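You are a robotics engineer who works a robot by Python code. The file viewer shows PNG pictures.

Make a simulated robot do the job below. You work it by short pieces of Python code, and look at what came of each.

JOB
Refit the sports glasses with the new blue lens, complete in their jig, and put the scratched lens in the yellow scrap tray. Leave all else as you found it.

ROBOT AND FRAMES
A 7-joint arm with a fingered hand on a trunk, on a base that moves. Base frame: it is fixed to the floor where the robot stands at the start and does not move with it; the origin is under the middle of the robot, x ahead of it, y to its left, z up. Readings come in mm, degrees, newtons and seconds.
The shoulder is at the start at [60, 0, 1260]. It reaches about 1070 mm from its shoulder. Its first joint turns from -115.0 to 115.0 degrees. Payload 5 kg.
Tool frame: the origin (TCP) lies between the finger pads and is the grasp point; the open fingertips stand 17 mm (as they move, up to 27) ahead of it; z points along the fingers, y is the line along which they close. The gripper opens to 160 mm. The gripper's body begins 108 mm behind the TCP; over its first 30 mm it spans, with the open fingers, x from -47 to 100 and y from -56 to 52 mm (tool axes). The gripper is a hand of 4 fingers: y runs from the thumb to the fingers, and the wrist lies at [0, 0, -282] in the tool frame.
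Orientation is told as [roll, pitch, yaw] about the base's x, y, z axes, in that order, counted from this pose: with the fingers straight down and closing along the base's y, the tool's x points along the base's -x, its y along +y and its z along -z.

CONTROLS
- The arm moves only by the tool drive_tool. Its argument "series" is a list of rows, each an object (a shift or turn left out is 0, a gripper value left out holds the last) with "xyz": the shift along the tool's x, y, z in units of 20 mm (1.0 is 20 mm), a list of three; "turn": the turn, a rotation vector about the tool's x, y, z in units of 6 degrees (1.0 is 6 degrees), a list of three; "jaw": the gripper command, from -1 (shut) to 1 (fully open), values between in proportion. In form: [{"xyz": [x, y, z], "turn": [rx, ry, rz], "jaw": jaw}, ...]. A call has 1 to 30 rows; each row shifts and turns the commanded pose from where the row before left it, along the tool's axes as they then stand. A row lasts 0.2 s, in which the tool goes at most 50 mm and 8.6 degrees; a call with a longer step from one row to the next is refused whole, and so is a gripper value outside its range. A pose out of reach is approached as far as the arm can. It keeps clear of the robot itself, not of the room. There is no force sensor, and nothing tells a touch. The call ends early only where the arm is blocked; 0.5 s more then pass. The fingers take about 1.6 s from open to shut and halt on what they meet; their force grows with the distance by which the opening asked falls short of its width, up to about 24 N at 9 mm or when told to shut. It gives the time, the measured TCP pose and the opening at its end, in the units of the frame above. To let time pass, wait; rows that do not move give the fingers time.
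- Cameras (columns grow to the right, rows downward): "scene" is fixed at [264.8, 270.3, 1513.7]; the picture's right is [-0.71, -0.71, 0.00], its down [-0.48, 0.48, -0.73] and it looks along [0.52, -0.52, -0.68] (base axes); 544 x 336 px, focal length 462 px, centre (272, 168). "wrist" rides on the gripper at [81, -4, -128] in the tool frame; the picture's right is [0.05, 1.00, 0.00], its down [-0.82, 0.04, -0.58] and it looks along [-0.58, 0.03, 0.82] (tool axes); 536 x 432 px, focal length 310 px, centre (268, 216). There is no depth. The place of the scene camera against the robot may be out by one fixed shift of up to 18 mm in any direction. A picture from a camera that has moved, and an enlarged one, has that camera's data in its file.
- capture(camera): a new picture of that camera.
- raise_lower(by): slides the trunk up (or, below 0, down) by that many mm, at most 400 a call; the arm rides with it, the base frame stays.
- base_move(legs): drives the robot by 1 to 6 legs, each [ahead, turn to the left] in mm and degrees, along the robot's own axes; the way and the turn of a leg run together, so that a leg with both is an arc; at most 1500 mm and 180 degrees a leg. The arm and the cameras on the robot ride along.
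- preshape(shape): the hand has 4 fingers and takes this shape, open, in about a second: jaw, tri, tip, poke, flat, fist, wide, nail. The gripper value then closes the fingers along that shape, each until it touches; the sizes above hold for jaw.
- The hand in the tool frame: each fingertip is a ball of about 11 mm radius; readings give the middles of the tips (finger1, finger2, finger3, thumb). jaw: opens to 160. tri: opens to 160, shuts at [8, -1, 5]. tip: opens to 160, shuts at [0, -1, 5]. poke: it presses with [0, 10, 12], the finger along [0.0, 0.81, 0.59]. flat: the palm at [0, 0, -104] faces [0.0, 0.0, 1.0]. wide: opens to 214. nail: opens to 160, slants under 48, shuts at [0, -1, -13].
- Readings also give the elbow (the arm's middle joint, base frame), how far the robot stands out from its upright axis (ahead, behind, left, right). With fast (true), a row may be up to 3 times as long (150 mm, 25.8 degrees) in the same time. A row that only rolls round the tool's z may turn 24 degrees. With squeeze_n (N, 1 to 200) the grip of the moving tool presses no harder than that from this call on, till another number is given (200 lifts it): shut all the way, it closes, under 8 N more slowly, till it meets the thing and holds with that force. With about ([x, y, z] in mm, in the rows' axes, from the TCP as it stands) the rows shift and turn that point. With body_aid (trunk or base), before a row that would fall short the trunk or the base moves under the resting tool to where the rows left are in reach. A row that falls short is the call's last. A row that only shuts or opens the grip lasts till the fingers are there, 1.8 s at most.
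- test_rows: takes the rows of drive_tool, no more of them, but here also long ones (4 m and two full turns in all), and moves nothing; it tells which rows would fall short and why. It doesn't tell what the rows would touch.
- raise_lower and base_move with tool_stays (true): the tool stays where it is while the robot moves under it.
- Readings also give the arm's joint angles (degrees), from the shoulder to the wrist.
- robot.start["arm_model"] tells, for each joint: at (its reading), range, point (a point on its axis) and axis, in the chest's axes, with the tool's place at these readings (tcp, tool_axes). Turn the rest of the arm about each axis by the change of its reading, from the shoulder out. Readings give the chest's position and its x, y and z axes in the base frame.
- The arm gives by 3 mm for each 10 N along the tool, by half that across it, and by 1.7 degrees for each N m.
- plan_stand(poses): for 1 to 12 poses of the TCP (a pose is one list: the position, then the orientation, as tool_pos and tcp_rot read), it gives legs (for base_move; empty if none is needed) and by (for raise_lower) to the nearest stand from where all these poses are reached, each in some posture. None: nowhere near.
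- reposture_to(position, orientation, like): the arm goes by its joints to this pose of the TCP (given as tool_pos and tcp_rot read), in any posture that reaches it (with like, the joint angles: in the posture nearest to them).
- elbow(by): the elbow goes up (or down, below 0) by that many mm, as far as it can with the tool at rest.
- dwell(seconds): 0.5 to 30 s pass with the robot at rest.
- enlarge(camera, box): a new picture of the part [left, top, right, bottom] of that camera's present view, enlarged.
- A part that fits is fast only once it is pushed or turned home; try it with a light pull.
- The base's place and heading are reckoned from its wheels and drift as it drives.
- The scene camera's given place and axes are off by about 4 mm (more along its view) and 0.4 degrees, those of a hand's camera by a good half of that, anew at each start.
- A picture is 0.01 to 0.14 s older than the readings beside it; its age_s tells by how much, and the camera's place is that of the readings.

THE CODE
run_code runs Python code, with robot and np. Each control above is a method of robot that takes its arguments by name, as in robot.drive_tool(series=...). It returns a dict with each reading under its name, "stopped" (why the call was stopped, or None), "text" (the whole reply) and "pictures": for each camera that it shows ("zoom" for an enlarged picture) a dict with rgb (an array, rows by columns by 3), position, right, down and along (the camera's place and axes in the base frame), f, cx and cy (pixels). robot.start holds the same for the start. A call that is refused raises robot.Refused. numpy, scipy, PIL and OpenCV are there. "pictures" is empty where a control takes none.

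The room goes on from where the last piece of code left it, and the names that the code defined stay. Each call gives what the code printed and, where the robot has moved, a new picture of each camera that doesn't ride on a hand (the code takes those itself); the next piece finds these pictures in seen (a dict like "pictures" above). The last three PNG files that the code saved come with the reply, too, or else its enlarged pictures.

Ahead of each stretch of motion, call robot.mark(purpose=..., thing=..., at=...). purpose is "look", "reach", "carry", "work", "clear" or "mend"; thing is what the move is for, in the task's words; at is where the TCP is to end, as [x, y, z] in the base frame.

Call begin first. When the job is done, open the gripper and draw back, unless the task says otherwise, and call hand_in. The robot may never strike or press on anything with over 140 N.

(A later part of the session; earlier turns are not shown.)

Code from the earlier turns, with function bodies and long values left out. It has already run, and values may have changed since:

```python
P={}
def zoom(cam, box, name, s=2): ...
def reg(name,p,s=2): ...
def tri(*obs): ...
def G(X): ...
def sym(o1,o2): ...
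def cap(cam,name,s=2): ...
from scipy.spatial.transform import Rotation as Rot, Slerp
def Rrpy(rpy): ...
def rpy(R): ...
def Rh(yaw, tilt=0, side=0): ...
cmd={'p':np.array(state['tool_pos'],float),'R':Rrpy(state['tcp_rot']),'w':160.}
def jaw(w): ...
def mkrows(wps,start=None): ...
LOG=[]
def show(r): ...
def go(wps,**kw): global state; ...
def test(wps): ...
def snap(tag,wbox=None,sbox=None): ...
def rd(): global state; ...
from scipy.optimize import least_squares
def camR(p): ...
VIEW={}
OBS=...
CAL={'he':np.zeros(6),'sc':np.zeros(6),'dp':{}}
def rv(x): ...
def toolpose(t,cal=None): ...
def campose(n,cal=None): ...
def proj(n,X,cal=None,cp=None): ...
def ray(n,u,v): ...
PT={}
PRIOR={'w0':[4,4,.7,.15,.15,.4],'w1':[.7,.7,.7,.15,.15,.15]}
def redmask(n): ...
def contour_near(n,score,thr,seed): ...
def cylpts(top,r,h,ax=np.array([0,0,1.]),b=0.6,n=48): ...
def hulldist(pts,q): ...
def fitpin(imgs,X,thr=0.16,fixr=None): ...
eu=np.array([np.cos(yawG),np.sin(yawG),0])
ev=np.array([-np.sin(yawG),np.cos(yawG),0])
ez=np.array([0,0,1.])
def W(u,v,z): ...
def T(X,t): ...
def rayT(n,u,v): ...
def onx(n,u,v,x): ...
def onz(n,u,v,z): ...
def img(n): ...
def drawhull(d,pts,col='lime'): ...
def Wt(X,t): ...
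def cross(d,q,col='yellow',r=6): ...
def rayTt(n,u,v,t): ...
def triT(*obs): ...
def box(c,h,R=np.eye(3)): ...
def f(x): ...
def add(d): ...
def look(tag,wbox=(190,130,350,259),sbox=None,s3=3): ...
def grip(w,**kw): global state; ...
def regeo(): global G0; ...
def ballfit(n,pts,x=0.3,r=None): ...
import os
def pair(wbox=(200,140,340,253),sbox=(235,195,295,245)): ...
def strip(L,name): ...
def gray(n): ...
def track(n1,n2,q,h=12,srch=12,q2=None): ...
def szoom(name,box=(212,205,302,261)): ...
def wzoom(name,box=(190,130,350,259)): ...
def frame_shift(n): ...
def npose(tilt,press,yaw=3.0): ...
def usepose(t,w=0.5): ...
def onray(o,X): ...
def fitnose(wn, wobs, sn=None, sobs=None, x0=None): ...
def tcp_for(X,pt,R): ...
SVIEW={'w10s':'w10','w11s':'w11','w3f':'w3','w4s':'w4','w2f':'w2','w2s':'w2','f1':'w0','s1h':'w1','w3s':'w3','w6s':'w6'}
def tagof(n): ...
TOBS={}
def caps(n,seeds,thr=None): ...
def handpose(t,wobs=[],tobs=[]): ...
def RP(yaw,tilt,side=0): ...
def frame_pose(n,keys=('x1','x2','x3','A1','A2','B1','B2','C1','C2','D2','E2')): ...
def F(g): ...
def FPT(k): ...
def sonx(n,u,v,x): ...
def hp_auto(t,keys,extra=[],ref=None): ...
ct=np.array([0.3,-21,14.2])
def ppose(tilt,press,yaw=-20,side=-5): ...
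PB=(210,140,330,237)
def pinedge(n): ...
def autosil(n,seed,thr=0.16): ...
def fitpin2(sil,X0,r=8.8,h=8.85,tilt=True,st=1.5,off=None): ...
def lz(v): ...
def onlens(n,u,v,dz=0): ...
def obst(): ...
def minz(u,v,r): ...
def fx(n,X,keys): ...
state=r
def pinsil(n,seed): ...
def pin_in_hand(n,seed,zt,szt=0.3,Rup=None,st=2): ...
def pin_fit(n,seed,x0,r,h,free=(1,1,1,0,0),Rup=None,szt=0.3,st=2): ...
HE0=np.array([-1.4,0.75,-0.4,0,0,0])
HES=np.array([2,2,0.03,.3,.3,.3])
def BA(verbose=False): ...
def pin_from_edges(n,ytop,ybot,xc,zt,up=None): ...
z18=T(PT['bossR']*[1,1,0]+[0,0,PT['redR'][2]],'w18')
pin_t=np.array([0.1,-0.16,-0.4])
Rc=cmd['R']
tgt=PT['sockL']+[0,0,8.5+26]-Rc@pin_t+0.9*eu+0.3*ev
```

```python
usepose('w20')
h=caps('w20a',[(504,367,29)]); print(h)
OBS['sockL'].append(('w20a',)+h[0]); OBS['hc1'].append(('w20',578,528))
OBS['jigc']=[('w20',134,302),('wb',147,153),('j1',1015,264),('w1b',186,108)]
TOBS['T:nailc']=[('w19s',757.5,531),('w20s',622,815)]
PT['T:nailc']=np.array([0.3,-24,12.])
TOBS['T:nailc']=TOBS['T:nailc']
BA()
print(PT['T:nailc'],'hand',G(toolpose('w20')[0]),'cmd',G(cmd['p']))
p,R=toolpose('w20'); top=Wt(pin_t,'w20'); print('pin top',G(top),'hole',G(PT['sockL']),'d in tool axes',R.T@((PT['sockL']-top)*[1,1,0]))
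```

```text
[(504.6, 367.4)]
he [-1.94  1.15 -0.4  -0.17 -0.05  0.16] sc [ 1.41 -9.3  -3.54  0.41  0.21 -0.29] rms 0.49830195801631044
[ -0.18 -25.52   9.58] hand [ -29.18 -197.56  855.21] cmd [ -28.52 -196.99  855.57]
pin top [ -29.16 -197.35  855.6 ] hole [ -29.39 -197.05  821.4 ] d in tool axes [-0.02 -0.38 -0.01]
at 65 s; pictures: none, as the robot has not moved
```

```python
p1=cmd['p']-0.25*eu+0.3*ev
robot.mark(purpose='carry',thing='right red pin to the parts holder',at=list(p1-25*ez))
def farEdge(n):
    sc=redmask(n); col=sc[:,248:262].mean(1); i=np.where(col>0.2)[0].max(); return round(i+(col[i]-0.2)/(col[i]-col[i+1]),2)
wzoom('p0',PB); L=[pair(PB,(295,145,345,185))]
go([(p1-14*ez,None,None,7),(p1-22*ez,None,None,2)]); wzoom('p1',PB); L.append(pair(PB,(295,145,345,185)))
print(farEdge('p0'),farEdge('p1'))
if abs(farEdge('p0')-farEdge('p1'))<3:
    go([(p1-25.3*ez,None,None,1.7)]); wzoom('p2',PB); L.append(pair(PB,(295,145,345,185))); print(farEdge('p2'))
strip(L,'pull.png')
```

```text
t 66.8 stopped None pos [ 723.3 -342.3  833.1] rot [1.4, -4.9, -141.2] w 13.8 | err [1.09, -0.93, -0.47] [-0.25, -0.33, -0.17]
  tips [[30.1, 102.1, 2.4], [-0.8, 15.5, 6.2], [-30.3, 95.0, 4.2], [-0.2, -20.4, 3.1]] 
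  q [16.7, 61.8, -22.4, 88.5, 15.3, 40.7, -8.7] chest [172.5, 0.6, 1259.1]
285.65 284.33
t 67.5 stopped None pos [ 720.7 -342.5  829.9] rot [1.5, -4.8, -141.6] w 13.7 | err [-1.51, -1.13, -0.37] [-0.26, -0.47, -0.56]
  tips [[30.1, 102.1, 2.4], [-0.8, 15.5, 6.2], [-30.3, 95.0, 4.2], [-0.2, -20.4, 3.1]] 
  q [16.8, 62.2, -22.3, 88.5, 15.6, 40.3, -8.4] chest [172.5, 0.5, 1259.0]
283.27
at 68 s; pictures: scene, pull.png
```

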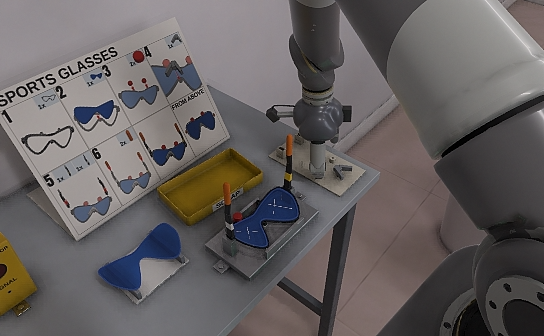

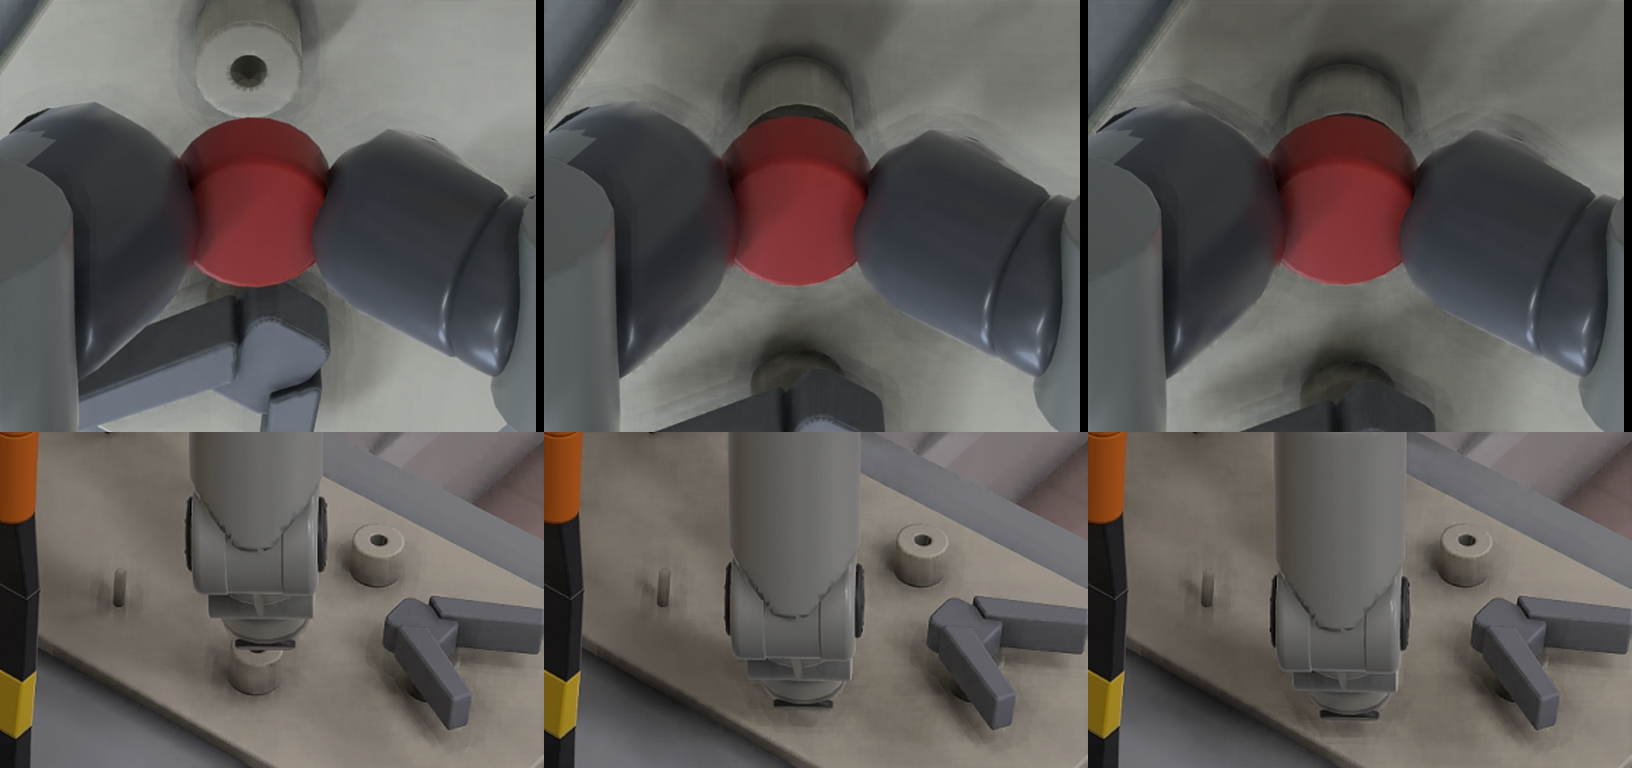

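```python
robot.mark(purpose='clear',thing='right red pin in the parts holder',at=list(cmd['p']+40*ez))
R2=rv([0,0,-5])@cmd['R']
go([(cmd['p'],R2,None,5)])
grip(27)
go([(cmd['p']+12*ez,None,None,6),(cmd['p']+50*ez,None,None,19)])
look('w21',wbox=(205,105,335,210),sbox=[285,125,375,181]); SVIEW['w21s']='w21'; os.remove('w21.png')
for q in [(865,592),(1458,824),(240,130)]: print(track('w20s','w21s',q))
```

```text
t 68.2 stopped None pos [ 722.3 -342.1  829.4] rot [1.0, -5.0, -145.9] w 13.7 | err [0.09, -0.73, -0.87] [-0.0, 0.0, 0.1]
  tips [[30.1, 102.1, 2.4], [-0.8, 15.5, 6.2], [-30.3, 95.0, 4.2], [-0.2, -20.4, 3.1]] 
  q [16.2, 63.0, -23.4, 87.3, 16.3, 42.4, -5.3] chest [172.8, 0.4, 1259.0]
t 69.7 stopped None pos [ 722.4 -342.2  829.6] rot [1.0, -5.0, -145.8] w 27.5 | err [0.19, -0.83, -0.67] [-0.0, 0.0, 0.2]
  tips [[30.2, 122.7, -12.8], [0.0, 24.6, 6.1], [-29.8, 125.0, -14.0], [-0.2, -25.9, 3.5]] 
  q [16.2, 63.0, -23.4, 87.3, 16.3, 42.4, -5.4] chest [173.0, 0.5, 1259.0]
t 70.9 stopped None pos [ 721.7 -339.8  879.5] rot [1.1, -5.0, -145.8] w 27.5 | err [-0.51, 1.57, -0.77] [-0.08, -0.06, 0.21]
  tips [[29.8, 124.9, -15.0], [0.0, 24.6, 6.1], [-29.4, 123.5, -12.8], [-0.2, -25.9, 3.5]] 
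  q [14.8, 57.4, -25.1, 89.8, 13.6, 46.1, -5.8] chest [172.9, 0.6, 1259.0]
w21a (432, 536, 3) 1277.5 259.8 456.7
w21s (336, 544, 3) 2769.5 -76.0 258.0
(array([0., 0.]), 1.0)
(array([0., 0.]), 1.0)
(array([0.25, 0.25]), 0.98)
at 71 s; pictures: scene, w21a.png, w21s.png
```

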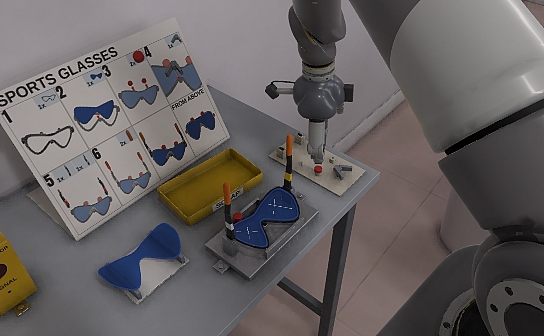

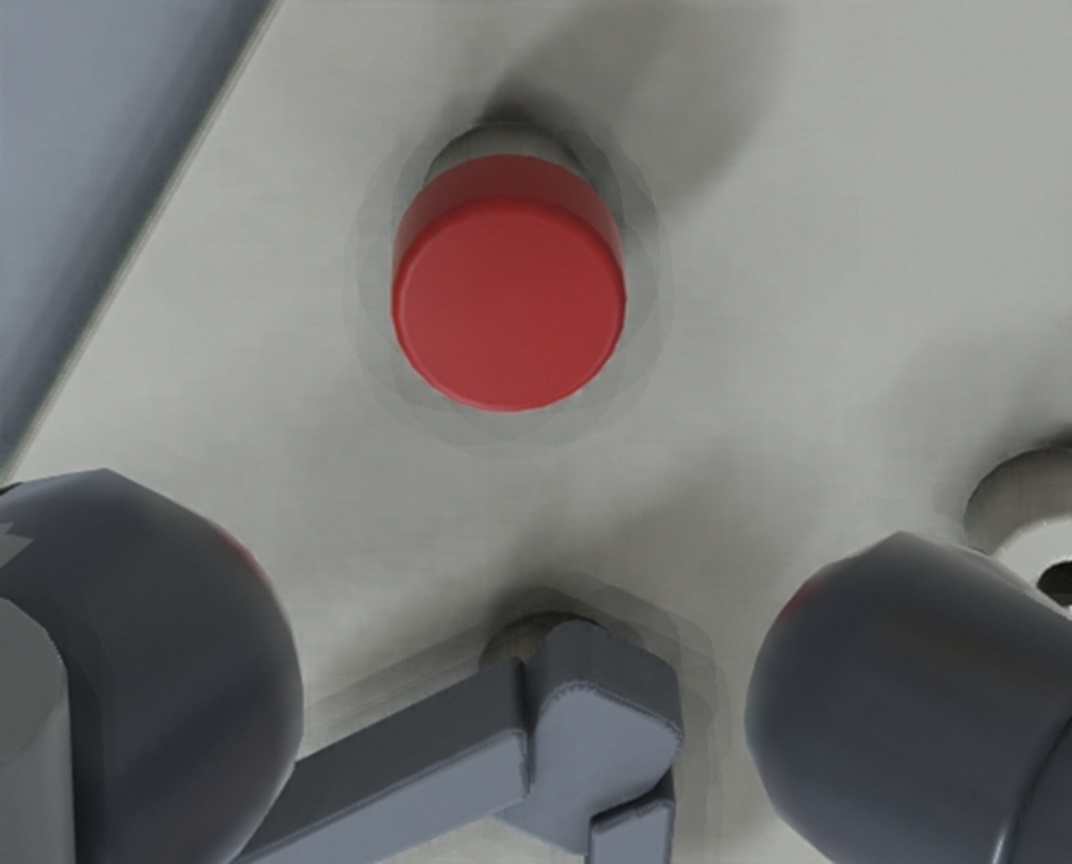

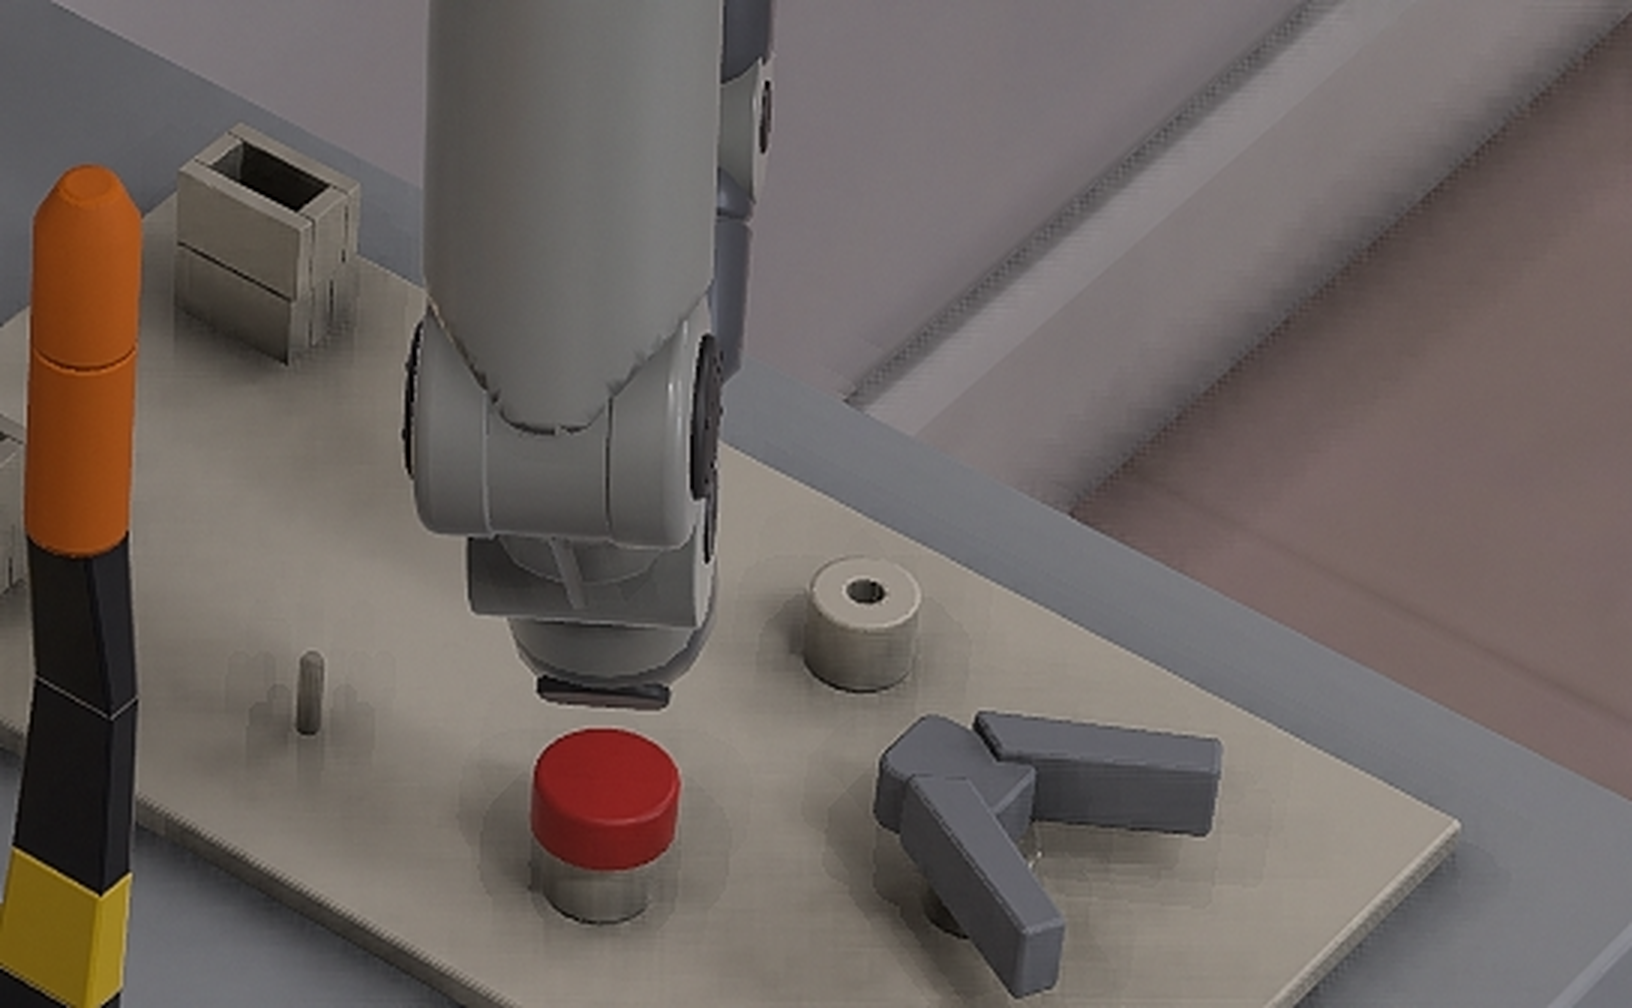

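```python
R1=RP(58,0,5)
tgt=W(0,29.8,885)
wps=[(W(-25,-185,960),RP(-45,1,-4),None,40),(W(-15,-130,1014),RP(-15,0,-1),None,45),(W(-8,-80,1024),RP(12,0,1),None,45),(W(-2,-15,1020),RP(42,0,4),None,45),(W(0,24,1000),R1,26,45),(W(0,29.8,965),R1,None,40),(W(0,29.8,907),R1,None,30),(tgt,R1,None,11)]
test(wps)
robot.mark(purpose='reach',thing='left red pin',at=list(tgt))
go(wps)
look('w22',wbox=(205,105,335,210),sbox=[205,175,295,231]); SVIEW['w22s']='w22'
```

```text
22 every row is in reach
fingertips at the last pose, as now bent (base frame): [[762.0, 10.0, 902.0], [741.0, -92.0, 878.0], [814.0, -18.0, 895.0], [719.0, -137.0, 880.0]]
t 75.8 stopped None pos [ 731.3 -114.   884.6] rot [0.0, 5.3, -27.2] w 27.6 | err [0.17, -0.76, -0.4] [0.14, 0.27, -0.2]
  tips [[29.8, 124.9, -15.0], [0.0, 24.6, 6.1], [-30.3, 122.1, -12.3], [-0.2, -25.9, 3.5]] 
  q [16.2, 47.8, 3.2, 103.7, -12.0, 39.1, -85.0] chest [172.2, 0.1, 1260.8]
w22a (432, 536, 3) 1277.5 259.8 456.7
w22s (336, 544, 3) 2769.5 404.0 -42.0
at 76 s; pictures: scene, w22.png, w22a.png, w22s.png
```

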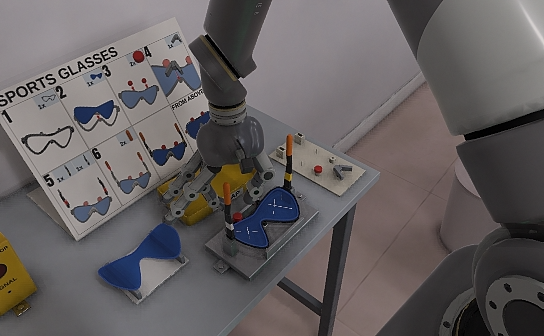

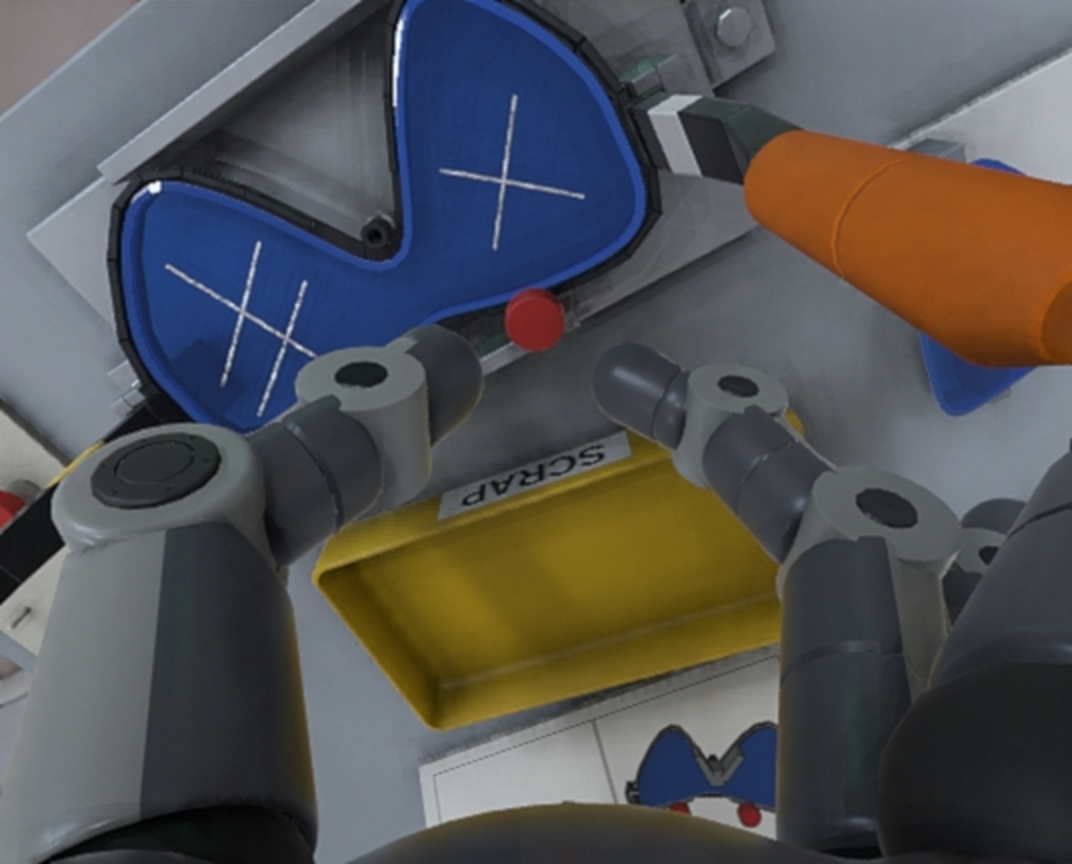

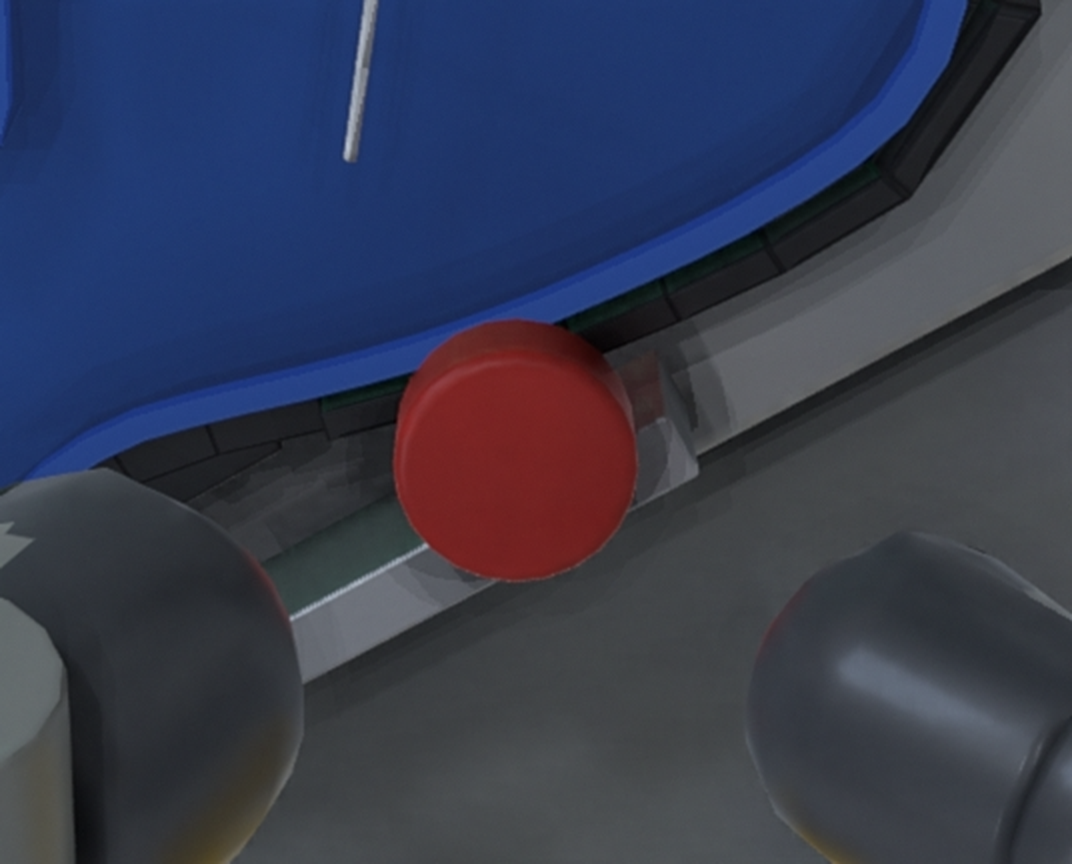

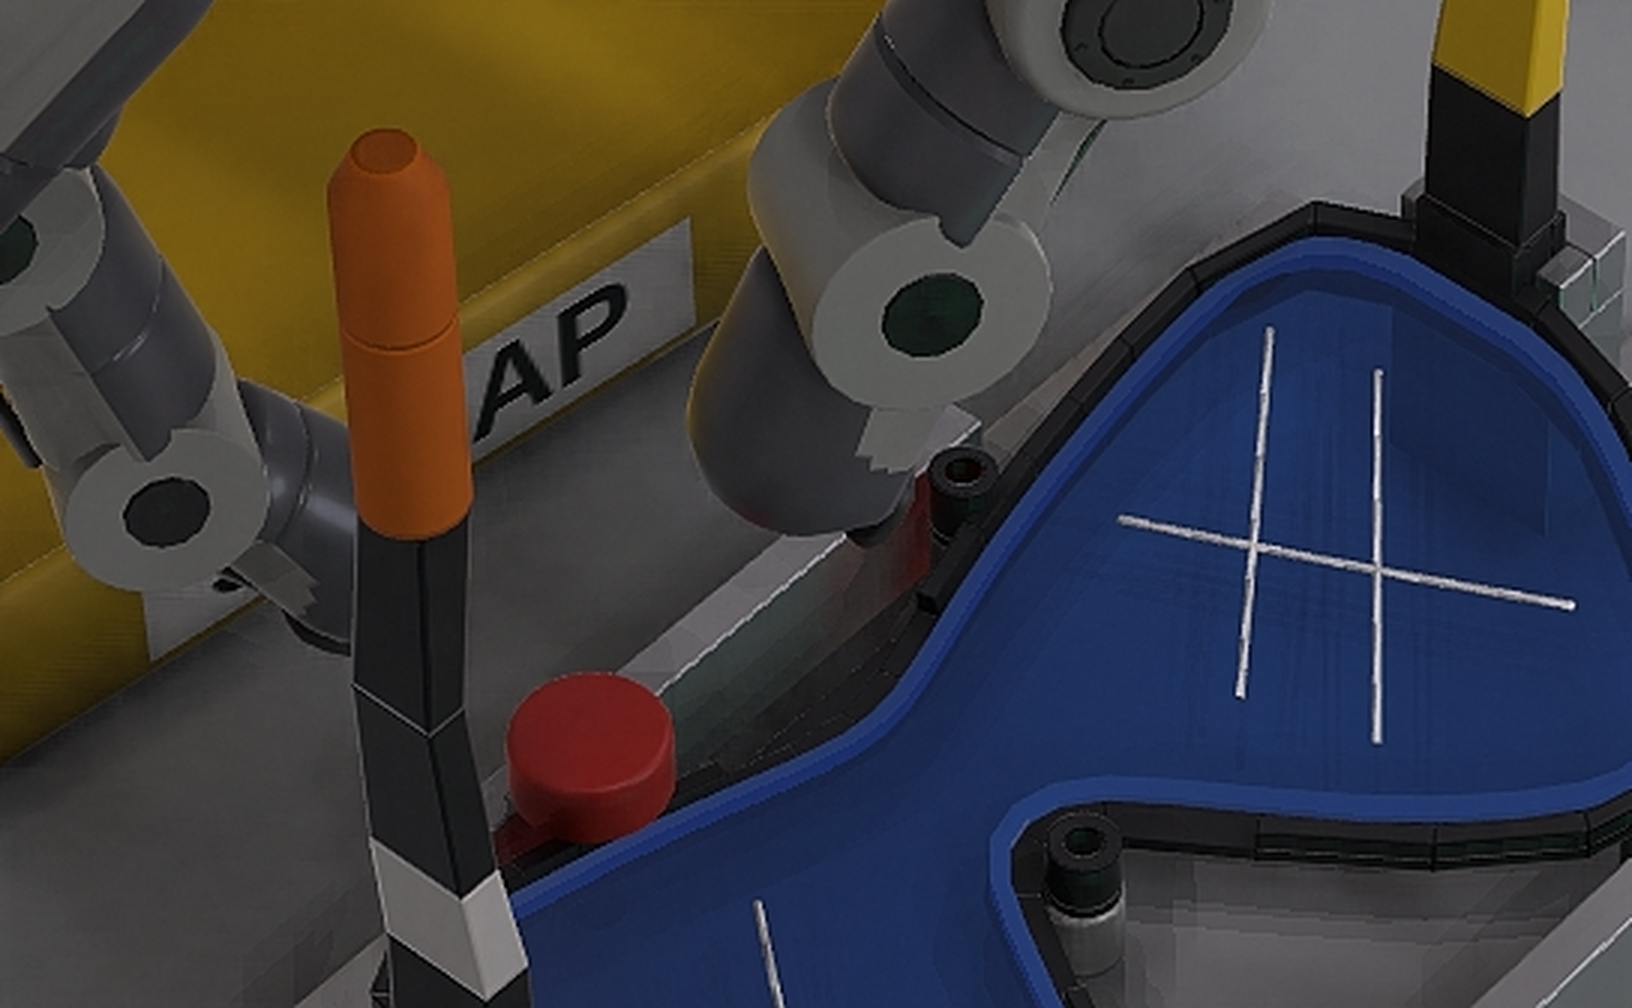

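```python
usepose('w22')
c=caps('w22s',[(932,314,48),(166,512,40)]); cw=caps('w22',[(361,374,24),(737,385,18)]); print(c,cw)
TOBS['T:th22']=[('w22s',)+c[0],('w22',)+cw[0]]; TOBS['T:f22']=[('w22s',)+c[1],('w22',)+cw[1]]
OBS['jigc'].append(('w22',27,236)); OBS['fwall'].append(('w22',98,166))
OBS['boss2']=[('w22',376,234),('w22s',1083,842)]
OBS['wallLB']=[('w22a',699,473),('w3a',1018,163),('w3d',922,443)]
OBS['pinL2']=[('w22a',515.5,466),('w22s',591,732)]
OBS['x1c']=[('w22',244,311),('w22s',1377,570)]; OBS['x2c']=[('w22',287,339),('w22s',1253,546)]; OBS['D2c']=[('w22a',350,160),('w22s',758,903)]
BA()
for k in ('T:th22','T:f22'): print(k,PT[k])
for k in ('pinL2','boss2','wallLB'): print(k,G(PT[k]))
print('hand',G(toolpose('w22')[0]),'cmd',G(cmd['p']))
# tray corners
for nm,o in {'FR':[('w22',316,577),('sa',798,262),('w1b',140,832)],'BR':[('w22',432,727),('sa',598,116),('w2',810,390)],'FL':[('sa',335,548),('w2',765,0)],'BL':[('sa',138,368),('w2',976,38)]}.items():
    X,res=tri(*o); print(nm,G(X),np.array(res),G(onz('sa',*[q for q in o if q[0]=='sa'][0][1:],829)))
```

```text
[(932.3, 315.5), (167.3, 512.4)] [(361.8, 374.7), (738.6, 386.2)]
he [-1.88  1.06 -0.4  -0.17 -0.03  0.16] sc [ 1.16 -9.2  -3.44  0.41  0.2  -0.29] rms 0.49219174621919404
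T:th22 [ 13.31 -35.68 -22.37]
T:f22 [ 10.87  43.64 -16.72]
pinL2 [ -0.62  29.86 845.49]
boss2 [-44.33   0.36 834.53]
wallLB [ 11.5   39.65 831.31]
hand [ -0.06  29.26 884.36] cmd [  0.   29.8 885. ]
FR [  56.17 -106.63  829.89] [0.46 0.62 0.25] [  57.1  -108.14  829.  ]
BR [ 166.71 -120.18  828.1 ] [2.68 1.78 4.39] [ 163.98 -119.85  829.  ]
FL [ 78.08  85.36 831.29] [0.62 0.62] [ 80.51  84.24 829.  ]
BL [182.96  76.66 836.23] [0.26 0.26] [189.19  72.8  829.  ]
at 76 s; pictures: none, as the robot has not moved
```

```python
R1=RP(58,2,5)
pinL=W(-0.55,29.85,845.3)
pg=pinL-R1@np.array([0.1,-0.5,1.1])+0.1*eu+0.5*ev+0.3*ez; print(G(pg))
robot.mark(purpose='reach',thing='left red pin',at=list(pg))
go([(pg+[0,0,14],R1,25,13),(pg+[0,0,3],R1,None,5.5),(pg-[0,0,0.7],R1,None,3.7)])
look('w23',wbox=(205,135,335,240),sbox=[205,185,295,241]); SVIEW['w23s']='w23'; os.remove('w23.png')
```

```text
[ -0.04  30.64 846.7 ]
t 77.2 stopped None pos [ 730.9 -112.2  847.2] rot [1.7, 5.3, -27.1] w 22.9 | err [-0.12, 0.21, 1.2] [-0.13, 0.4, -0.07]
  tips [[29.8, 123.6, -15.1], [0.1, 23.2, 6.9], [-30.4, 118.8, -10.1], [0.0, -25.3, 4.0]] 
  q [18.2, 52.4, 4.6, 102.6, -10.5, 34.6, -85.2] chest [172.2, 0.1, 1260.9]
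w23a (432, 536, 3) 1277.5 259.8 333.3
w23s (336, 544, 3) 2769.5 404.0 -102.0
at 77 s; pictures: scene, w23a.png, w23s.png
```

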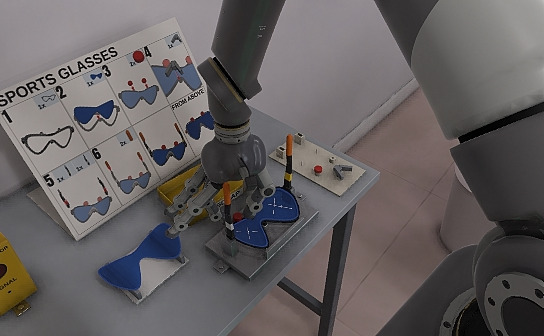

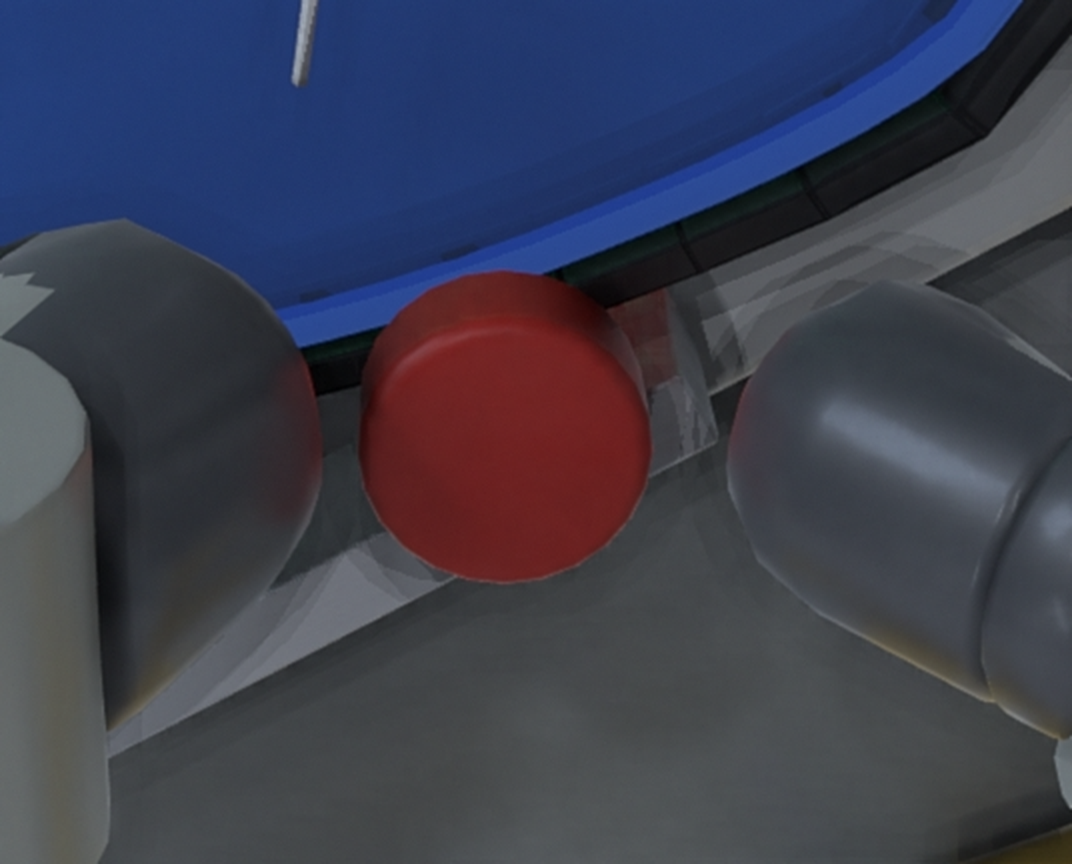

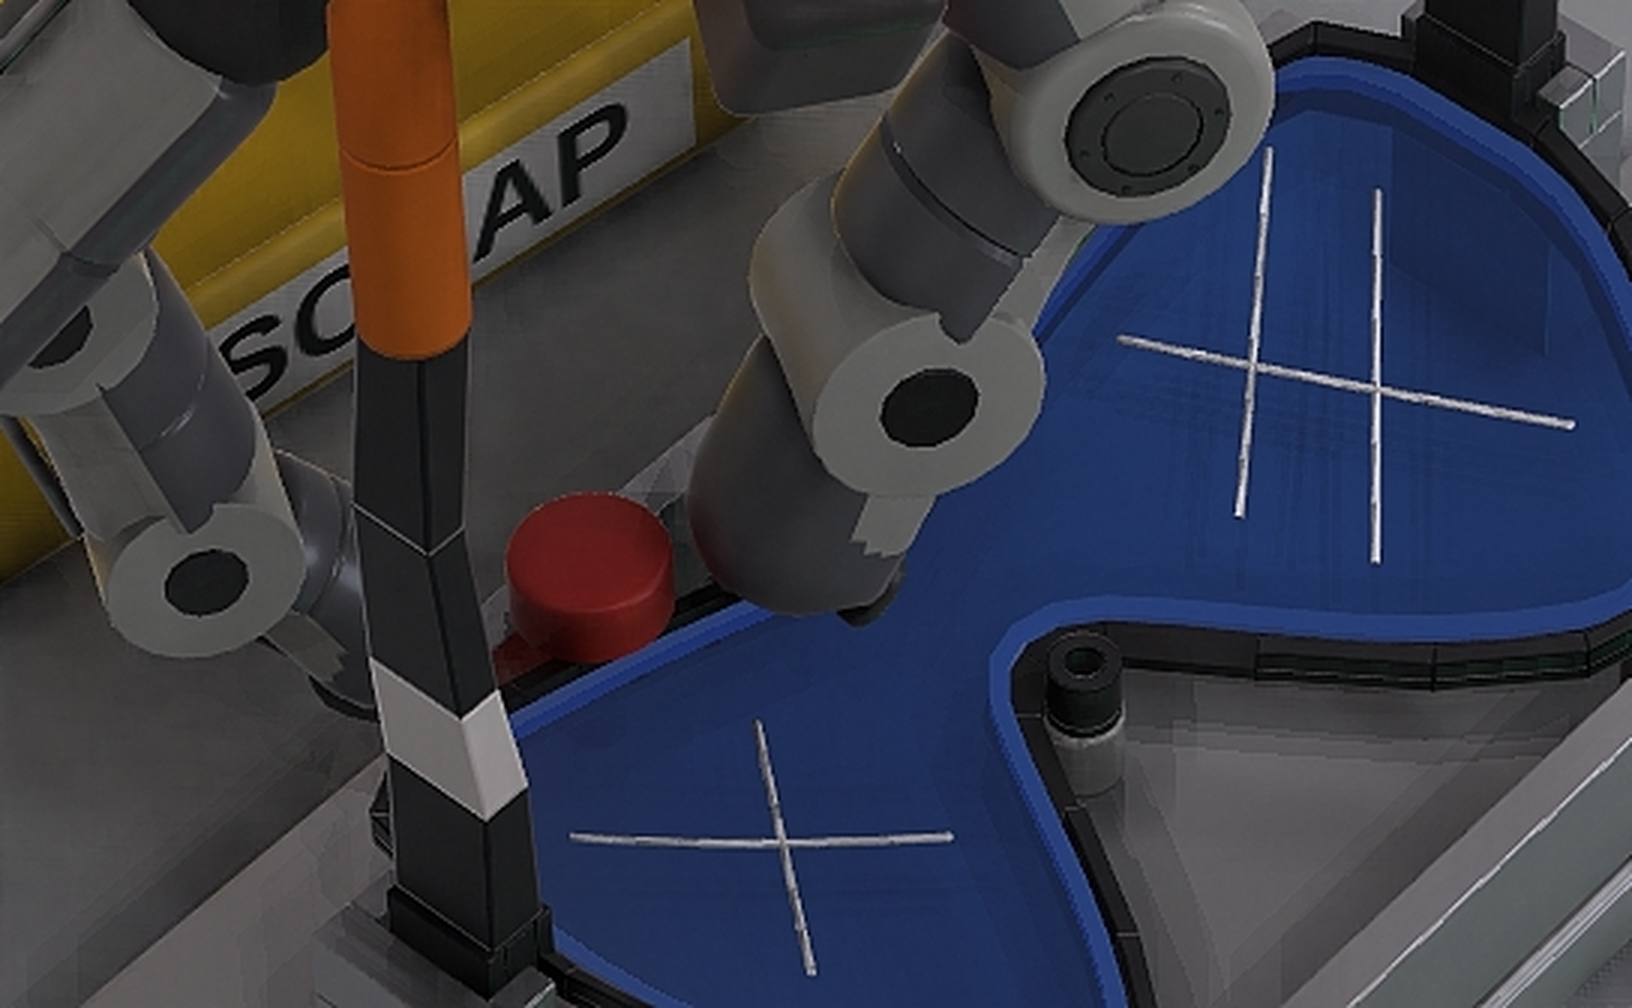

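```python
import inspect
print(cmd, G(cmd['p']))
```

```text
{'p': array([ 731.02, -112.41,  846.  ]), 'R': array([[-0.89,  0.46, -0.06],
       [ 0.45,  0.89,  0.07],
       [ 0.09,  0.03, -1.  ]]), 'w': 25} [ -0.04  30.64 846.  ]
at 77 s; pictures: none, as the robot has not moved
```

```python
print(state['tool_pos'],state['tcp_rot'],state['width'],state['fingertips'])
print([k for k in P.keys()][-20:])
print(LOG[-16:])
look('w24',sbox=None)
```

```text
[730.9, -112.2, 847.2] [1.7, 5.3, -27.1] 22.9 [[29.8, 123.6, -15.1], [0.1, 23.2, 6.9], [-30.4, 118.8, -10.1], [0.0, -25.3, 4.0]]
['s4', 's5', 'w18', 'w18a', 'w18s', 'w19', 'w19a', 'w19s', 'w20', 'w20a', 'w20s', 'w21', 'w21a', 'w21s', 'w22', 'w22a', 'w22s', 'w23', 'w23a', 'w23s']
[(50.2, array([ 736.78, -171.99,  845.02]), array([[ 0.26,  0.97,  0.02],
       [ 0.96, -0.25, -0.1 ],
       [-0.09,  0.04, -1.  ]]), [737.4, -172.2, 846.6], [2.1, -5.0, -105.0], 18.0), (51.3, array([ 736.15, -171.74,  845.89]), array([[ 0.26,  0.96,  0.06],
       [ 0.96, -0.25, -0.11],
       [-0.09,  0.09, -0.99]]), [736.3, -171.1, 848.4], [4.7, -5.0, -105.2], 18.6), (52.6, array([ 736.41, -171.84,  852.04]), array([[ 0.26,  0.97,  0.04],
       [ 0.96, -0.25, -0.1 ],
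       [-0.09,  0.07, -0.99]]), [735.4, -172.3, 849.5], [4.2, -5.0, -105.1], 16.2), (54.3, array([ 736.58, -171.9 ,  855.99]), array([[ 0.26,  0.97, -0.01],
       [ 0.96, -0.26, -0.09],
       [-0.09,  0.01, -1.  ]]), [737.1, -172.6, 855.1], [0.8, -5.2, -105.4], 9.2), (57.1, array([ 736.83, -173.35,  846.71]), array([[ 0.77,  0.63, -0.06],
       [ 0.63, -0.78, -0.07],
       [-0.09,  0.02, -1.  ]]), [736.4, -173.4, 846.1], [0.9, -5.1, -141.0], 25.4), (57.5, array([ 737.15, -173.74,  844.91]), array([[ 0.77,  0.63, -0.06],
       [ 0.63, -0.78, -0.07],
       [-0.09,  0.02, -1.  ]]), [736.8, -173.9, 845.6], [0.9, -5.1, -140.9], 25.6), (60.1, array([ 737.15, -173.74,  849.21]), array([[ 0.77,  0.63, -0.06],
       [ 0.63, -0.78, -0.07],
       [-0.09,  0.02, -1.  ]]), [736.2, -174.7, 848.3], [1.1, -5.1, -140.9], 14.5), (60.9, array([ 737.15, -173.74,  856.71]), array([[ 0.77,  0.63, -0.06],
       [ 0.63, -0.78, -0.07],
       [-0.09,  0.02, -1.  ]]), [736.7, -174.0, 856.8], [0.9, -5.1, -141.0], 14.5), (62.0, array([ 737.15, -173.74,  891.71]), array([[ 0.77,  0.63, -0.06],
       [ 0.63, -0.78, -0.07],
       [-0.09,  0.02, -1.  ]]), [735.9, -173.3, 892.2], [1.1, -5.1, -140.9], 14.4), (65.2, array([ 722.48, -341.65,  855.57]), array([[ 0.77,  0.63, -0.06],
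       [ 0.63, -0.78, -0.07],
       [-0.09,  0.02, -1.  ]]), [720.9, -342.8, 854.7], [1.0, -5.1, -141.0], 14.4), (66.8, array([ 722.21, -341.37,  833.57]), array([[ 0.77,  0.63, -0.06],
       [ 0.63, -0.78, -0.07],
       [-0.09,  0.02, -1.  ]]), [723.3, -342.3, 833.1], [1.4, -4.9, -141.2], 13.8), (67.5, array([ 722.21, -341.37,  830.27]), array([[ 0.77,  0.63, -0.06],
       [ 0.63, -0.78, -0.07],
       [-0.09,  0.02, -1.  ]]), [720.7, -342.5, 829.9], [1.5, -4.8, -141.6], 13.7), (68.2, array([ 722.21, -341.37,  830.27]), array([[ 0.83,  0.56, -0.06],
       [ 0.56, -0.83, -0.06],
       [-0.09,  0.02, -1.  ]]), [722.3, -342.1, 829.4], [1.0, -5.0, -145.9], 13.7), (70.9, array([ 722.21, -341.37,  880.27]), array([[ 0.83,  0.56, -0.06],
       [ 0.56, -0.83, -0.06],
       [-0.09,  0.02, -1.  ]]), [721.7, -339.8, 879.5], [1.1, -5.0, -145.8], 27.5), (75.8, array([ 731.13, -113.24,  885.  ]), array([[-0.89,  0.45, -0.08],
       [ 0.45,  0.89,  0.04],
       [ 0.09,  0.  , -1.  ]]), [731.3, -114.0, 884.6], [0.0, 5.3, -27.2], 27.6), (77.2, array([ 731.02, -112.41,  846.  ]), array([[-0.89,  0.46, -0.06],
       [ 0.45,  0.89,  0.07],
       [ 0.09,  0.03, -1.  ]]), [730.9, -112.2, 847.2], [1.7, 5.3, -27.1], 22.9)]
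w24a (432, 536, 3) 1039.8 261.3 288.0
at 77 s; pictures: w24.png, w24a.png
```

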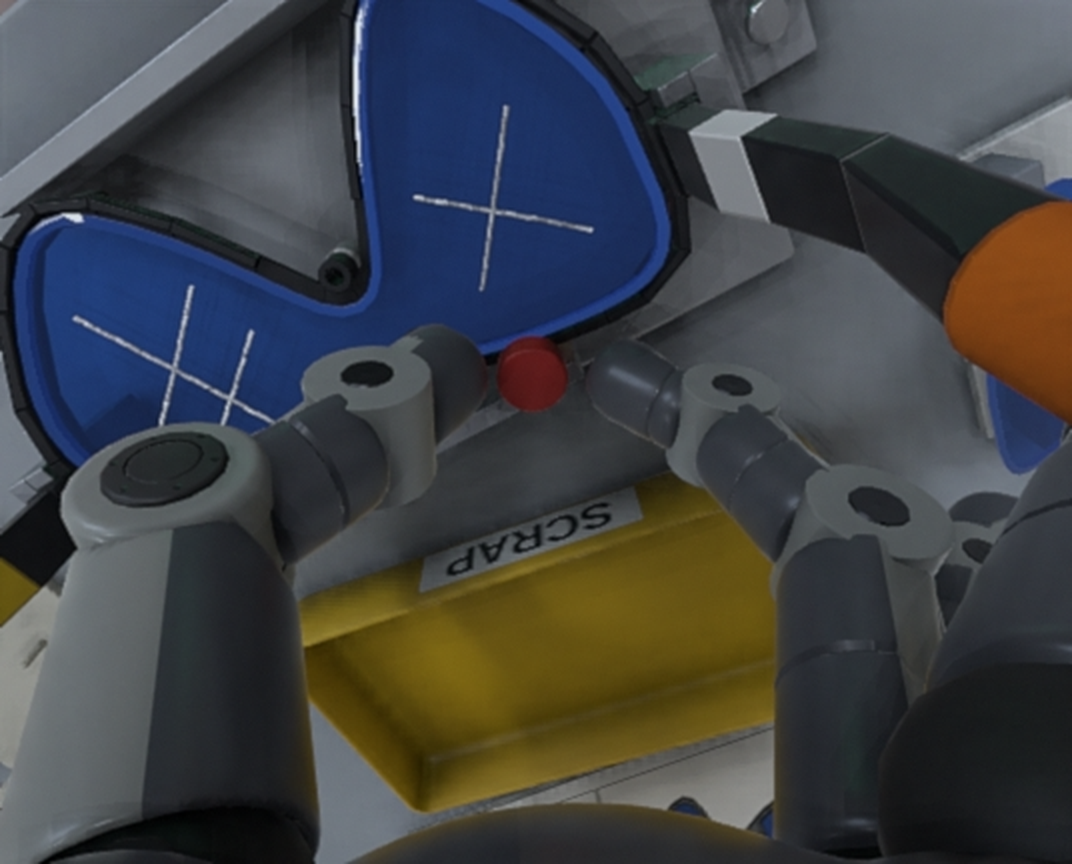

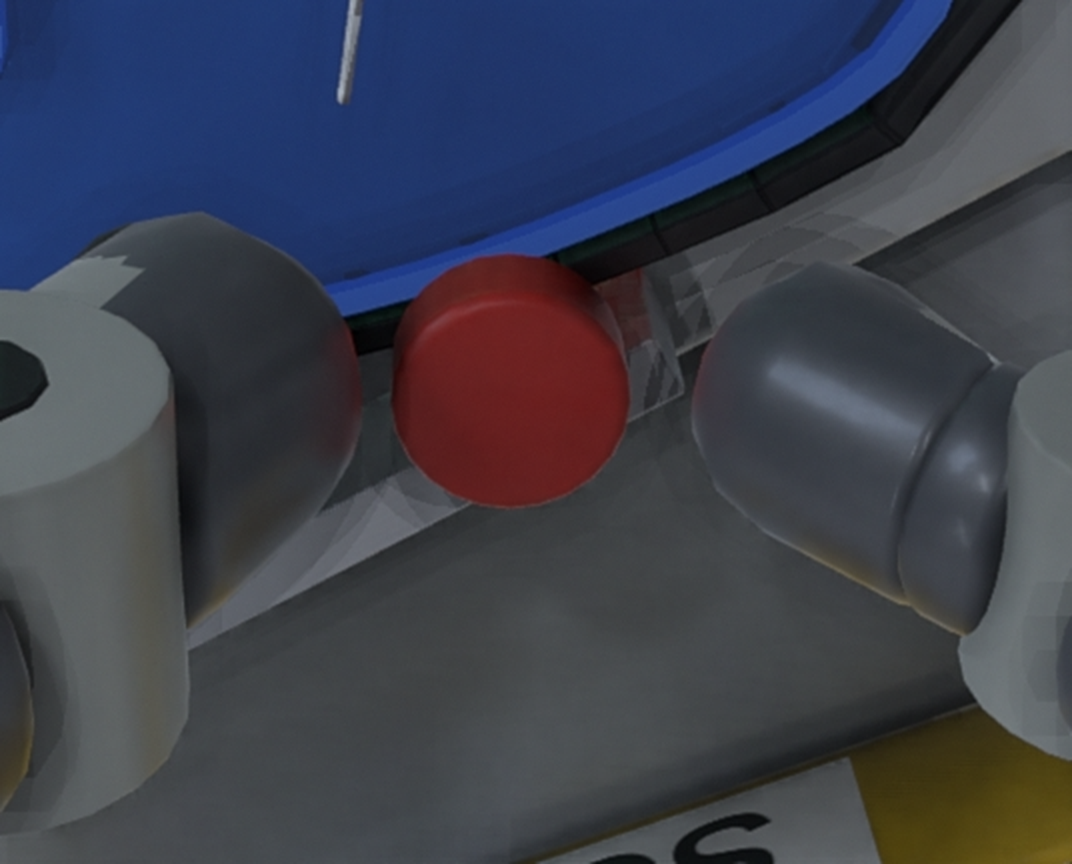

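```python
def ypt(R):
    # yaw,tilt,side of RP
    s=least_squares(lambda x:Rot.from_matrix(RP(*x).T@R).as_rotvec(),[0,0,0]); return np.round(s.x,1)
for e in LOG[-26:]:
    print(e[0],np.round(G(e[1]),2),ypt(e[2]),'read',np.round(G(np.array(e[3])),1),ypt(Rrpy(e[4])),e[5])
print(ct, PT.keys())
```

```text
30.8 [-39.77   0.5  851.3 ] [3. 5. 0.] read [-40.2   0.  850.2] [2.9 4.9 0.2] 14.9
33.3 [-39.8    0.99 900.  ] [3. 5. 0.] read [-40.1  -0.2 898.8] [2.9 4.9 0.2] 13.4
36.8 [ -61.49 -225.16  860.34] [2. 5. 0.] read [ -61.9 -226.2  859.4] [ 1.9  5.1 -0.1] 13.5
37.9 [ -61.49 -223.96  839.04] [2. 5. 0.] read [ -61.2 -224.2  838.9] [ 1.9  5.1 -0.2] 13.5
38.9 [ -61.19 -223.06  832.24] [2. 5. 0.] read [ -61.3 -224.2  831.3] [ 1.9  5.1 -0.1] 14.0
39.5 [ -61.19 -223.06  830.74] [2. 5. 0.] read [ -62.1 -224.   829.9] [ 1.9  5.1 -0.1] 14.0
42.3 [ -61.19 -223.06  875.74] [2. 5. 0.] read [ -62.3 -224.4  874.5] [2.  5.  0.1] 28.5
45.6 [ -0.4  -29.57 888.  ] [-20.  -3.  -3.] read [ -1.9 -30.2 887. ] [-20.   -3.1  -3.2] 32.2
46.8 [  0.78 -30.36 847.82] [-20.   0.  -5.] read [  0.7 -31.  846.2] [-20.2  -0.2  -4.6] 27.0
47.3 [  1.08 -29.52 846.62] [-20.   0.  -5.] read [  0.  -29.5 846.5] [-20.2  -0.3  -4.7] 28.8
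50.2 [  0.51 -29.23 845.02] [-20.    2.5  -5. ] read [  1.1 -29.5 846.6] [-20.    2.1  -5. ] 18.0
51.3 [ -0.1  -28.92 845.89] [-20.   5.  -5.] read [  0.1 -28.3 848.4] [-20.2   4.7  -5. ] 18.6
52.6 [  0.15 -29.05 852.04] [-20.   4.  -5.] read [ -0.9 -29.4 849.5] [-20.1   4.2  -5. ] 16.2
54.3 [  0.32 -29.11 855.99] [-20.    0.5  -5. ] read [  0.8 -29.9 855.1] [-20.4   0.8  -5.2] 9.2
57.1 [  0.44 -30.59 846.71] [-56.   1.  -5.] read [  0.  -30.6 846.1] [-56.    0.9  -5.1] 25.4
57.5 [  0.72 -31.   844.91] [-56.   1.  -5.] read [  0.4 -31.1 845.6] [-55.9   0.9  -5.1] 25.6
60.1 [  0.72 -31.   849.21] [-56.   1.  -5.] read [ -0.3 -31.9 848.3] [-55.9   1.1  -5.1] 14.5
60.9 [  0.72 -31.   856.71] [-56.   1.  -5.] read [  0.3 -31.2 856.8] [-56.    0.9  -5.1] 14.5
62.0 [  0.72 -31.   891.71] [-56.   1.  -5.] read [ -0.5 -30.5 892.2] [-55.9   1.1  -5.1] 14.4
65.2 [ -28.52 -196.99  855.57] [-56.   1.  -5.] read [ -30.2 -198.   854.7] [-56.    1.   -5.1] 14.4
66.8 [ -28.77 -196.69  833.57] [-56.   1.  -5.] read [ -27.8 -197.7  833.1] [-56.2   1.4  -4.9] 13.8
67.5 [ -28.77 -196.69  830.27] [-56.   1.  -5.] read [ -30.4 -197.7  829.9] [-56.6   1.5  -4.8] 13.7
68.2 [ -28.77 -196.69  830.27] [-61.   1.  -5.] read [ -28.7 -197.4  829.4] [-60.9   1.   -5. ] 13.7
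70.9 [ -28.77 -196.69  880.27] [-61.   1.  -5.] read [ -29.1 -195.1  879.5] [-60.8   1.1  -5. ] 27.5
75.8 [  0.   29.8 885. ] [58. -0.  5.] read [  0.1  29.  884.6] [57.8 -0.   5.3] 27.6
77.2 [ -0.04  30.64 846.  ] [58.  2.  5.] read [ -0.1  30.9 847.2] [57.9  1.7  5.3] 22.9
[  0.3 -21.   14.2] dict_keys(['sockF', 'sockR', 'sockL', 'hc1', 'hc2', 'hc3', 'x1', 'x2', 'x3', 'A1', 'A2', 'B1', 'B2', 'C1', 'C2', 'D1', 'D2', 'E1', 'E2', 'redR', 'redL', 'topR', 'fwall', 'rect', 'boss', 'T:f2cap', 'T:thcap', 'T:f2open', 'T:f1open', 'T:Ltto', 'wallB', 'wallF', 'bossR', 'T:nailc', 'jigc', 'boss2', 'wallLB', 'pinL2', 'x1c', 'x2c', 'D2c', 'T:th22', 'T:f22'])
at 77 s; pictures: none, as the robot has not moved
```

```python
robot.mark(purpose='work',thing='left red pin',at=[float(x) for x in cmd['p']+2*ez])
PB=(200,140,340,253); SB=(212,190,292,240)
L=[pair(PB,SB)]
p1=cmd['p']-0.5*cmd['R'][:,1]
go([(p1,None,None,5)])
grip(0,squeeze_n=16)
rd()
L.append(pair(PB,SB))
look('w25')
print(pinedge('w24a'),pinedge('w25a'))
strip(L,'L.png')
```

```text
t 77.7 stopped None pos [ 730.5 -112.7  846.7] rot [1.7, 5.2, -27.1] w 24.0 | err [-0.29, 0.15, 0.71] [-0.18, 0.31, -0.07]
  tips [[29.8, 123.6, -15.1], [0.1, 23.2, 6.9], [-30.2, 117.8, -9.1], [-0.7, -23.7, 4.3]] 
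  q [18.3, 52.5, 4.6, 102.7, -10.5, 34.5, -85.3] chest [172.2, 0.2, 1260.8]
t 79.2 stopped None pos [ 729.2 -113.5  845.2] rot [1.8, 5.2, -27.0] w 12.9 | err [-1.59, -0.65, -0.79] [-0.09, 0.27, 0.02]
  tips [[29.9, 111.3, -3.2], [0.2, 16.2, 5.7], [-30.2, 107.8, -1.9], [-0.8, -17.8, 3.1]] 
  q [18.3, 52.5, 4.7, 102.7, -10.5, 34.5, -85.4] chest [172.4, 0.2, 1260.8]
t 79.7 stopped None pos [ 729.1 -113.5  845.2] rot [1.9, 5.2, -27.0] w 12.9 | err [-1.69, -0.65, -0.79] [0.0, 0.22, 0.01]
  tips [[30.4, 100.1, 3.6], [0.2, 16.2, 5.7], [-30.6, 100.5, 2.5], [-0.8, -17.8, 3.1]] 
  q [18.3, 52.5, 4.7, 102.7, -10.5, 34.4, -85.4] chest [172.4, 0.2, 1260.8]
w25a (432, 536, 3) 1039.8 261.3 288.0
(np.int64(128), np.int64(252)) (np.int64(131), np.int64(254))
at 80 s; pictures: scene, w25.png, w25a.png, L.png
```

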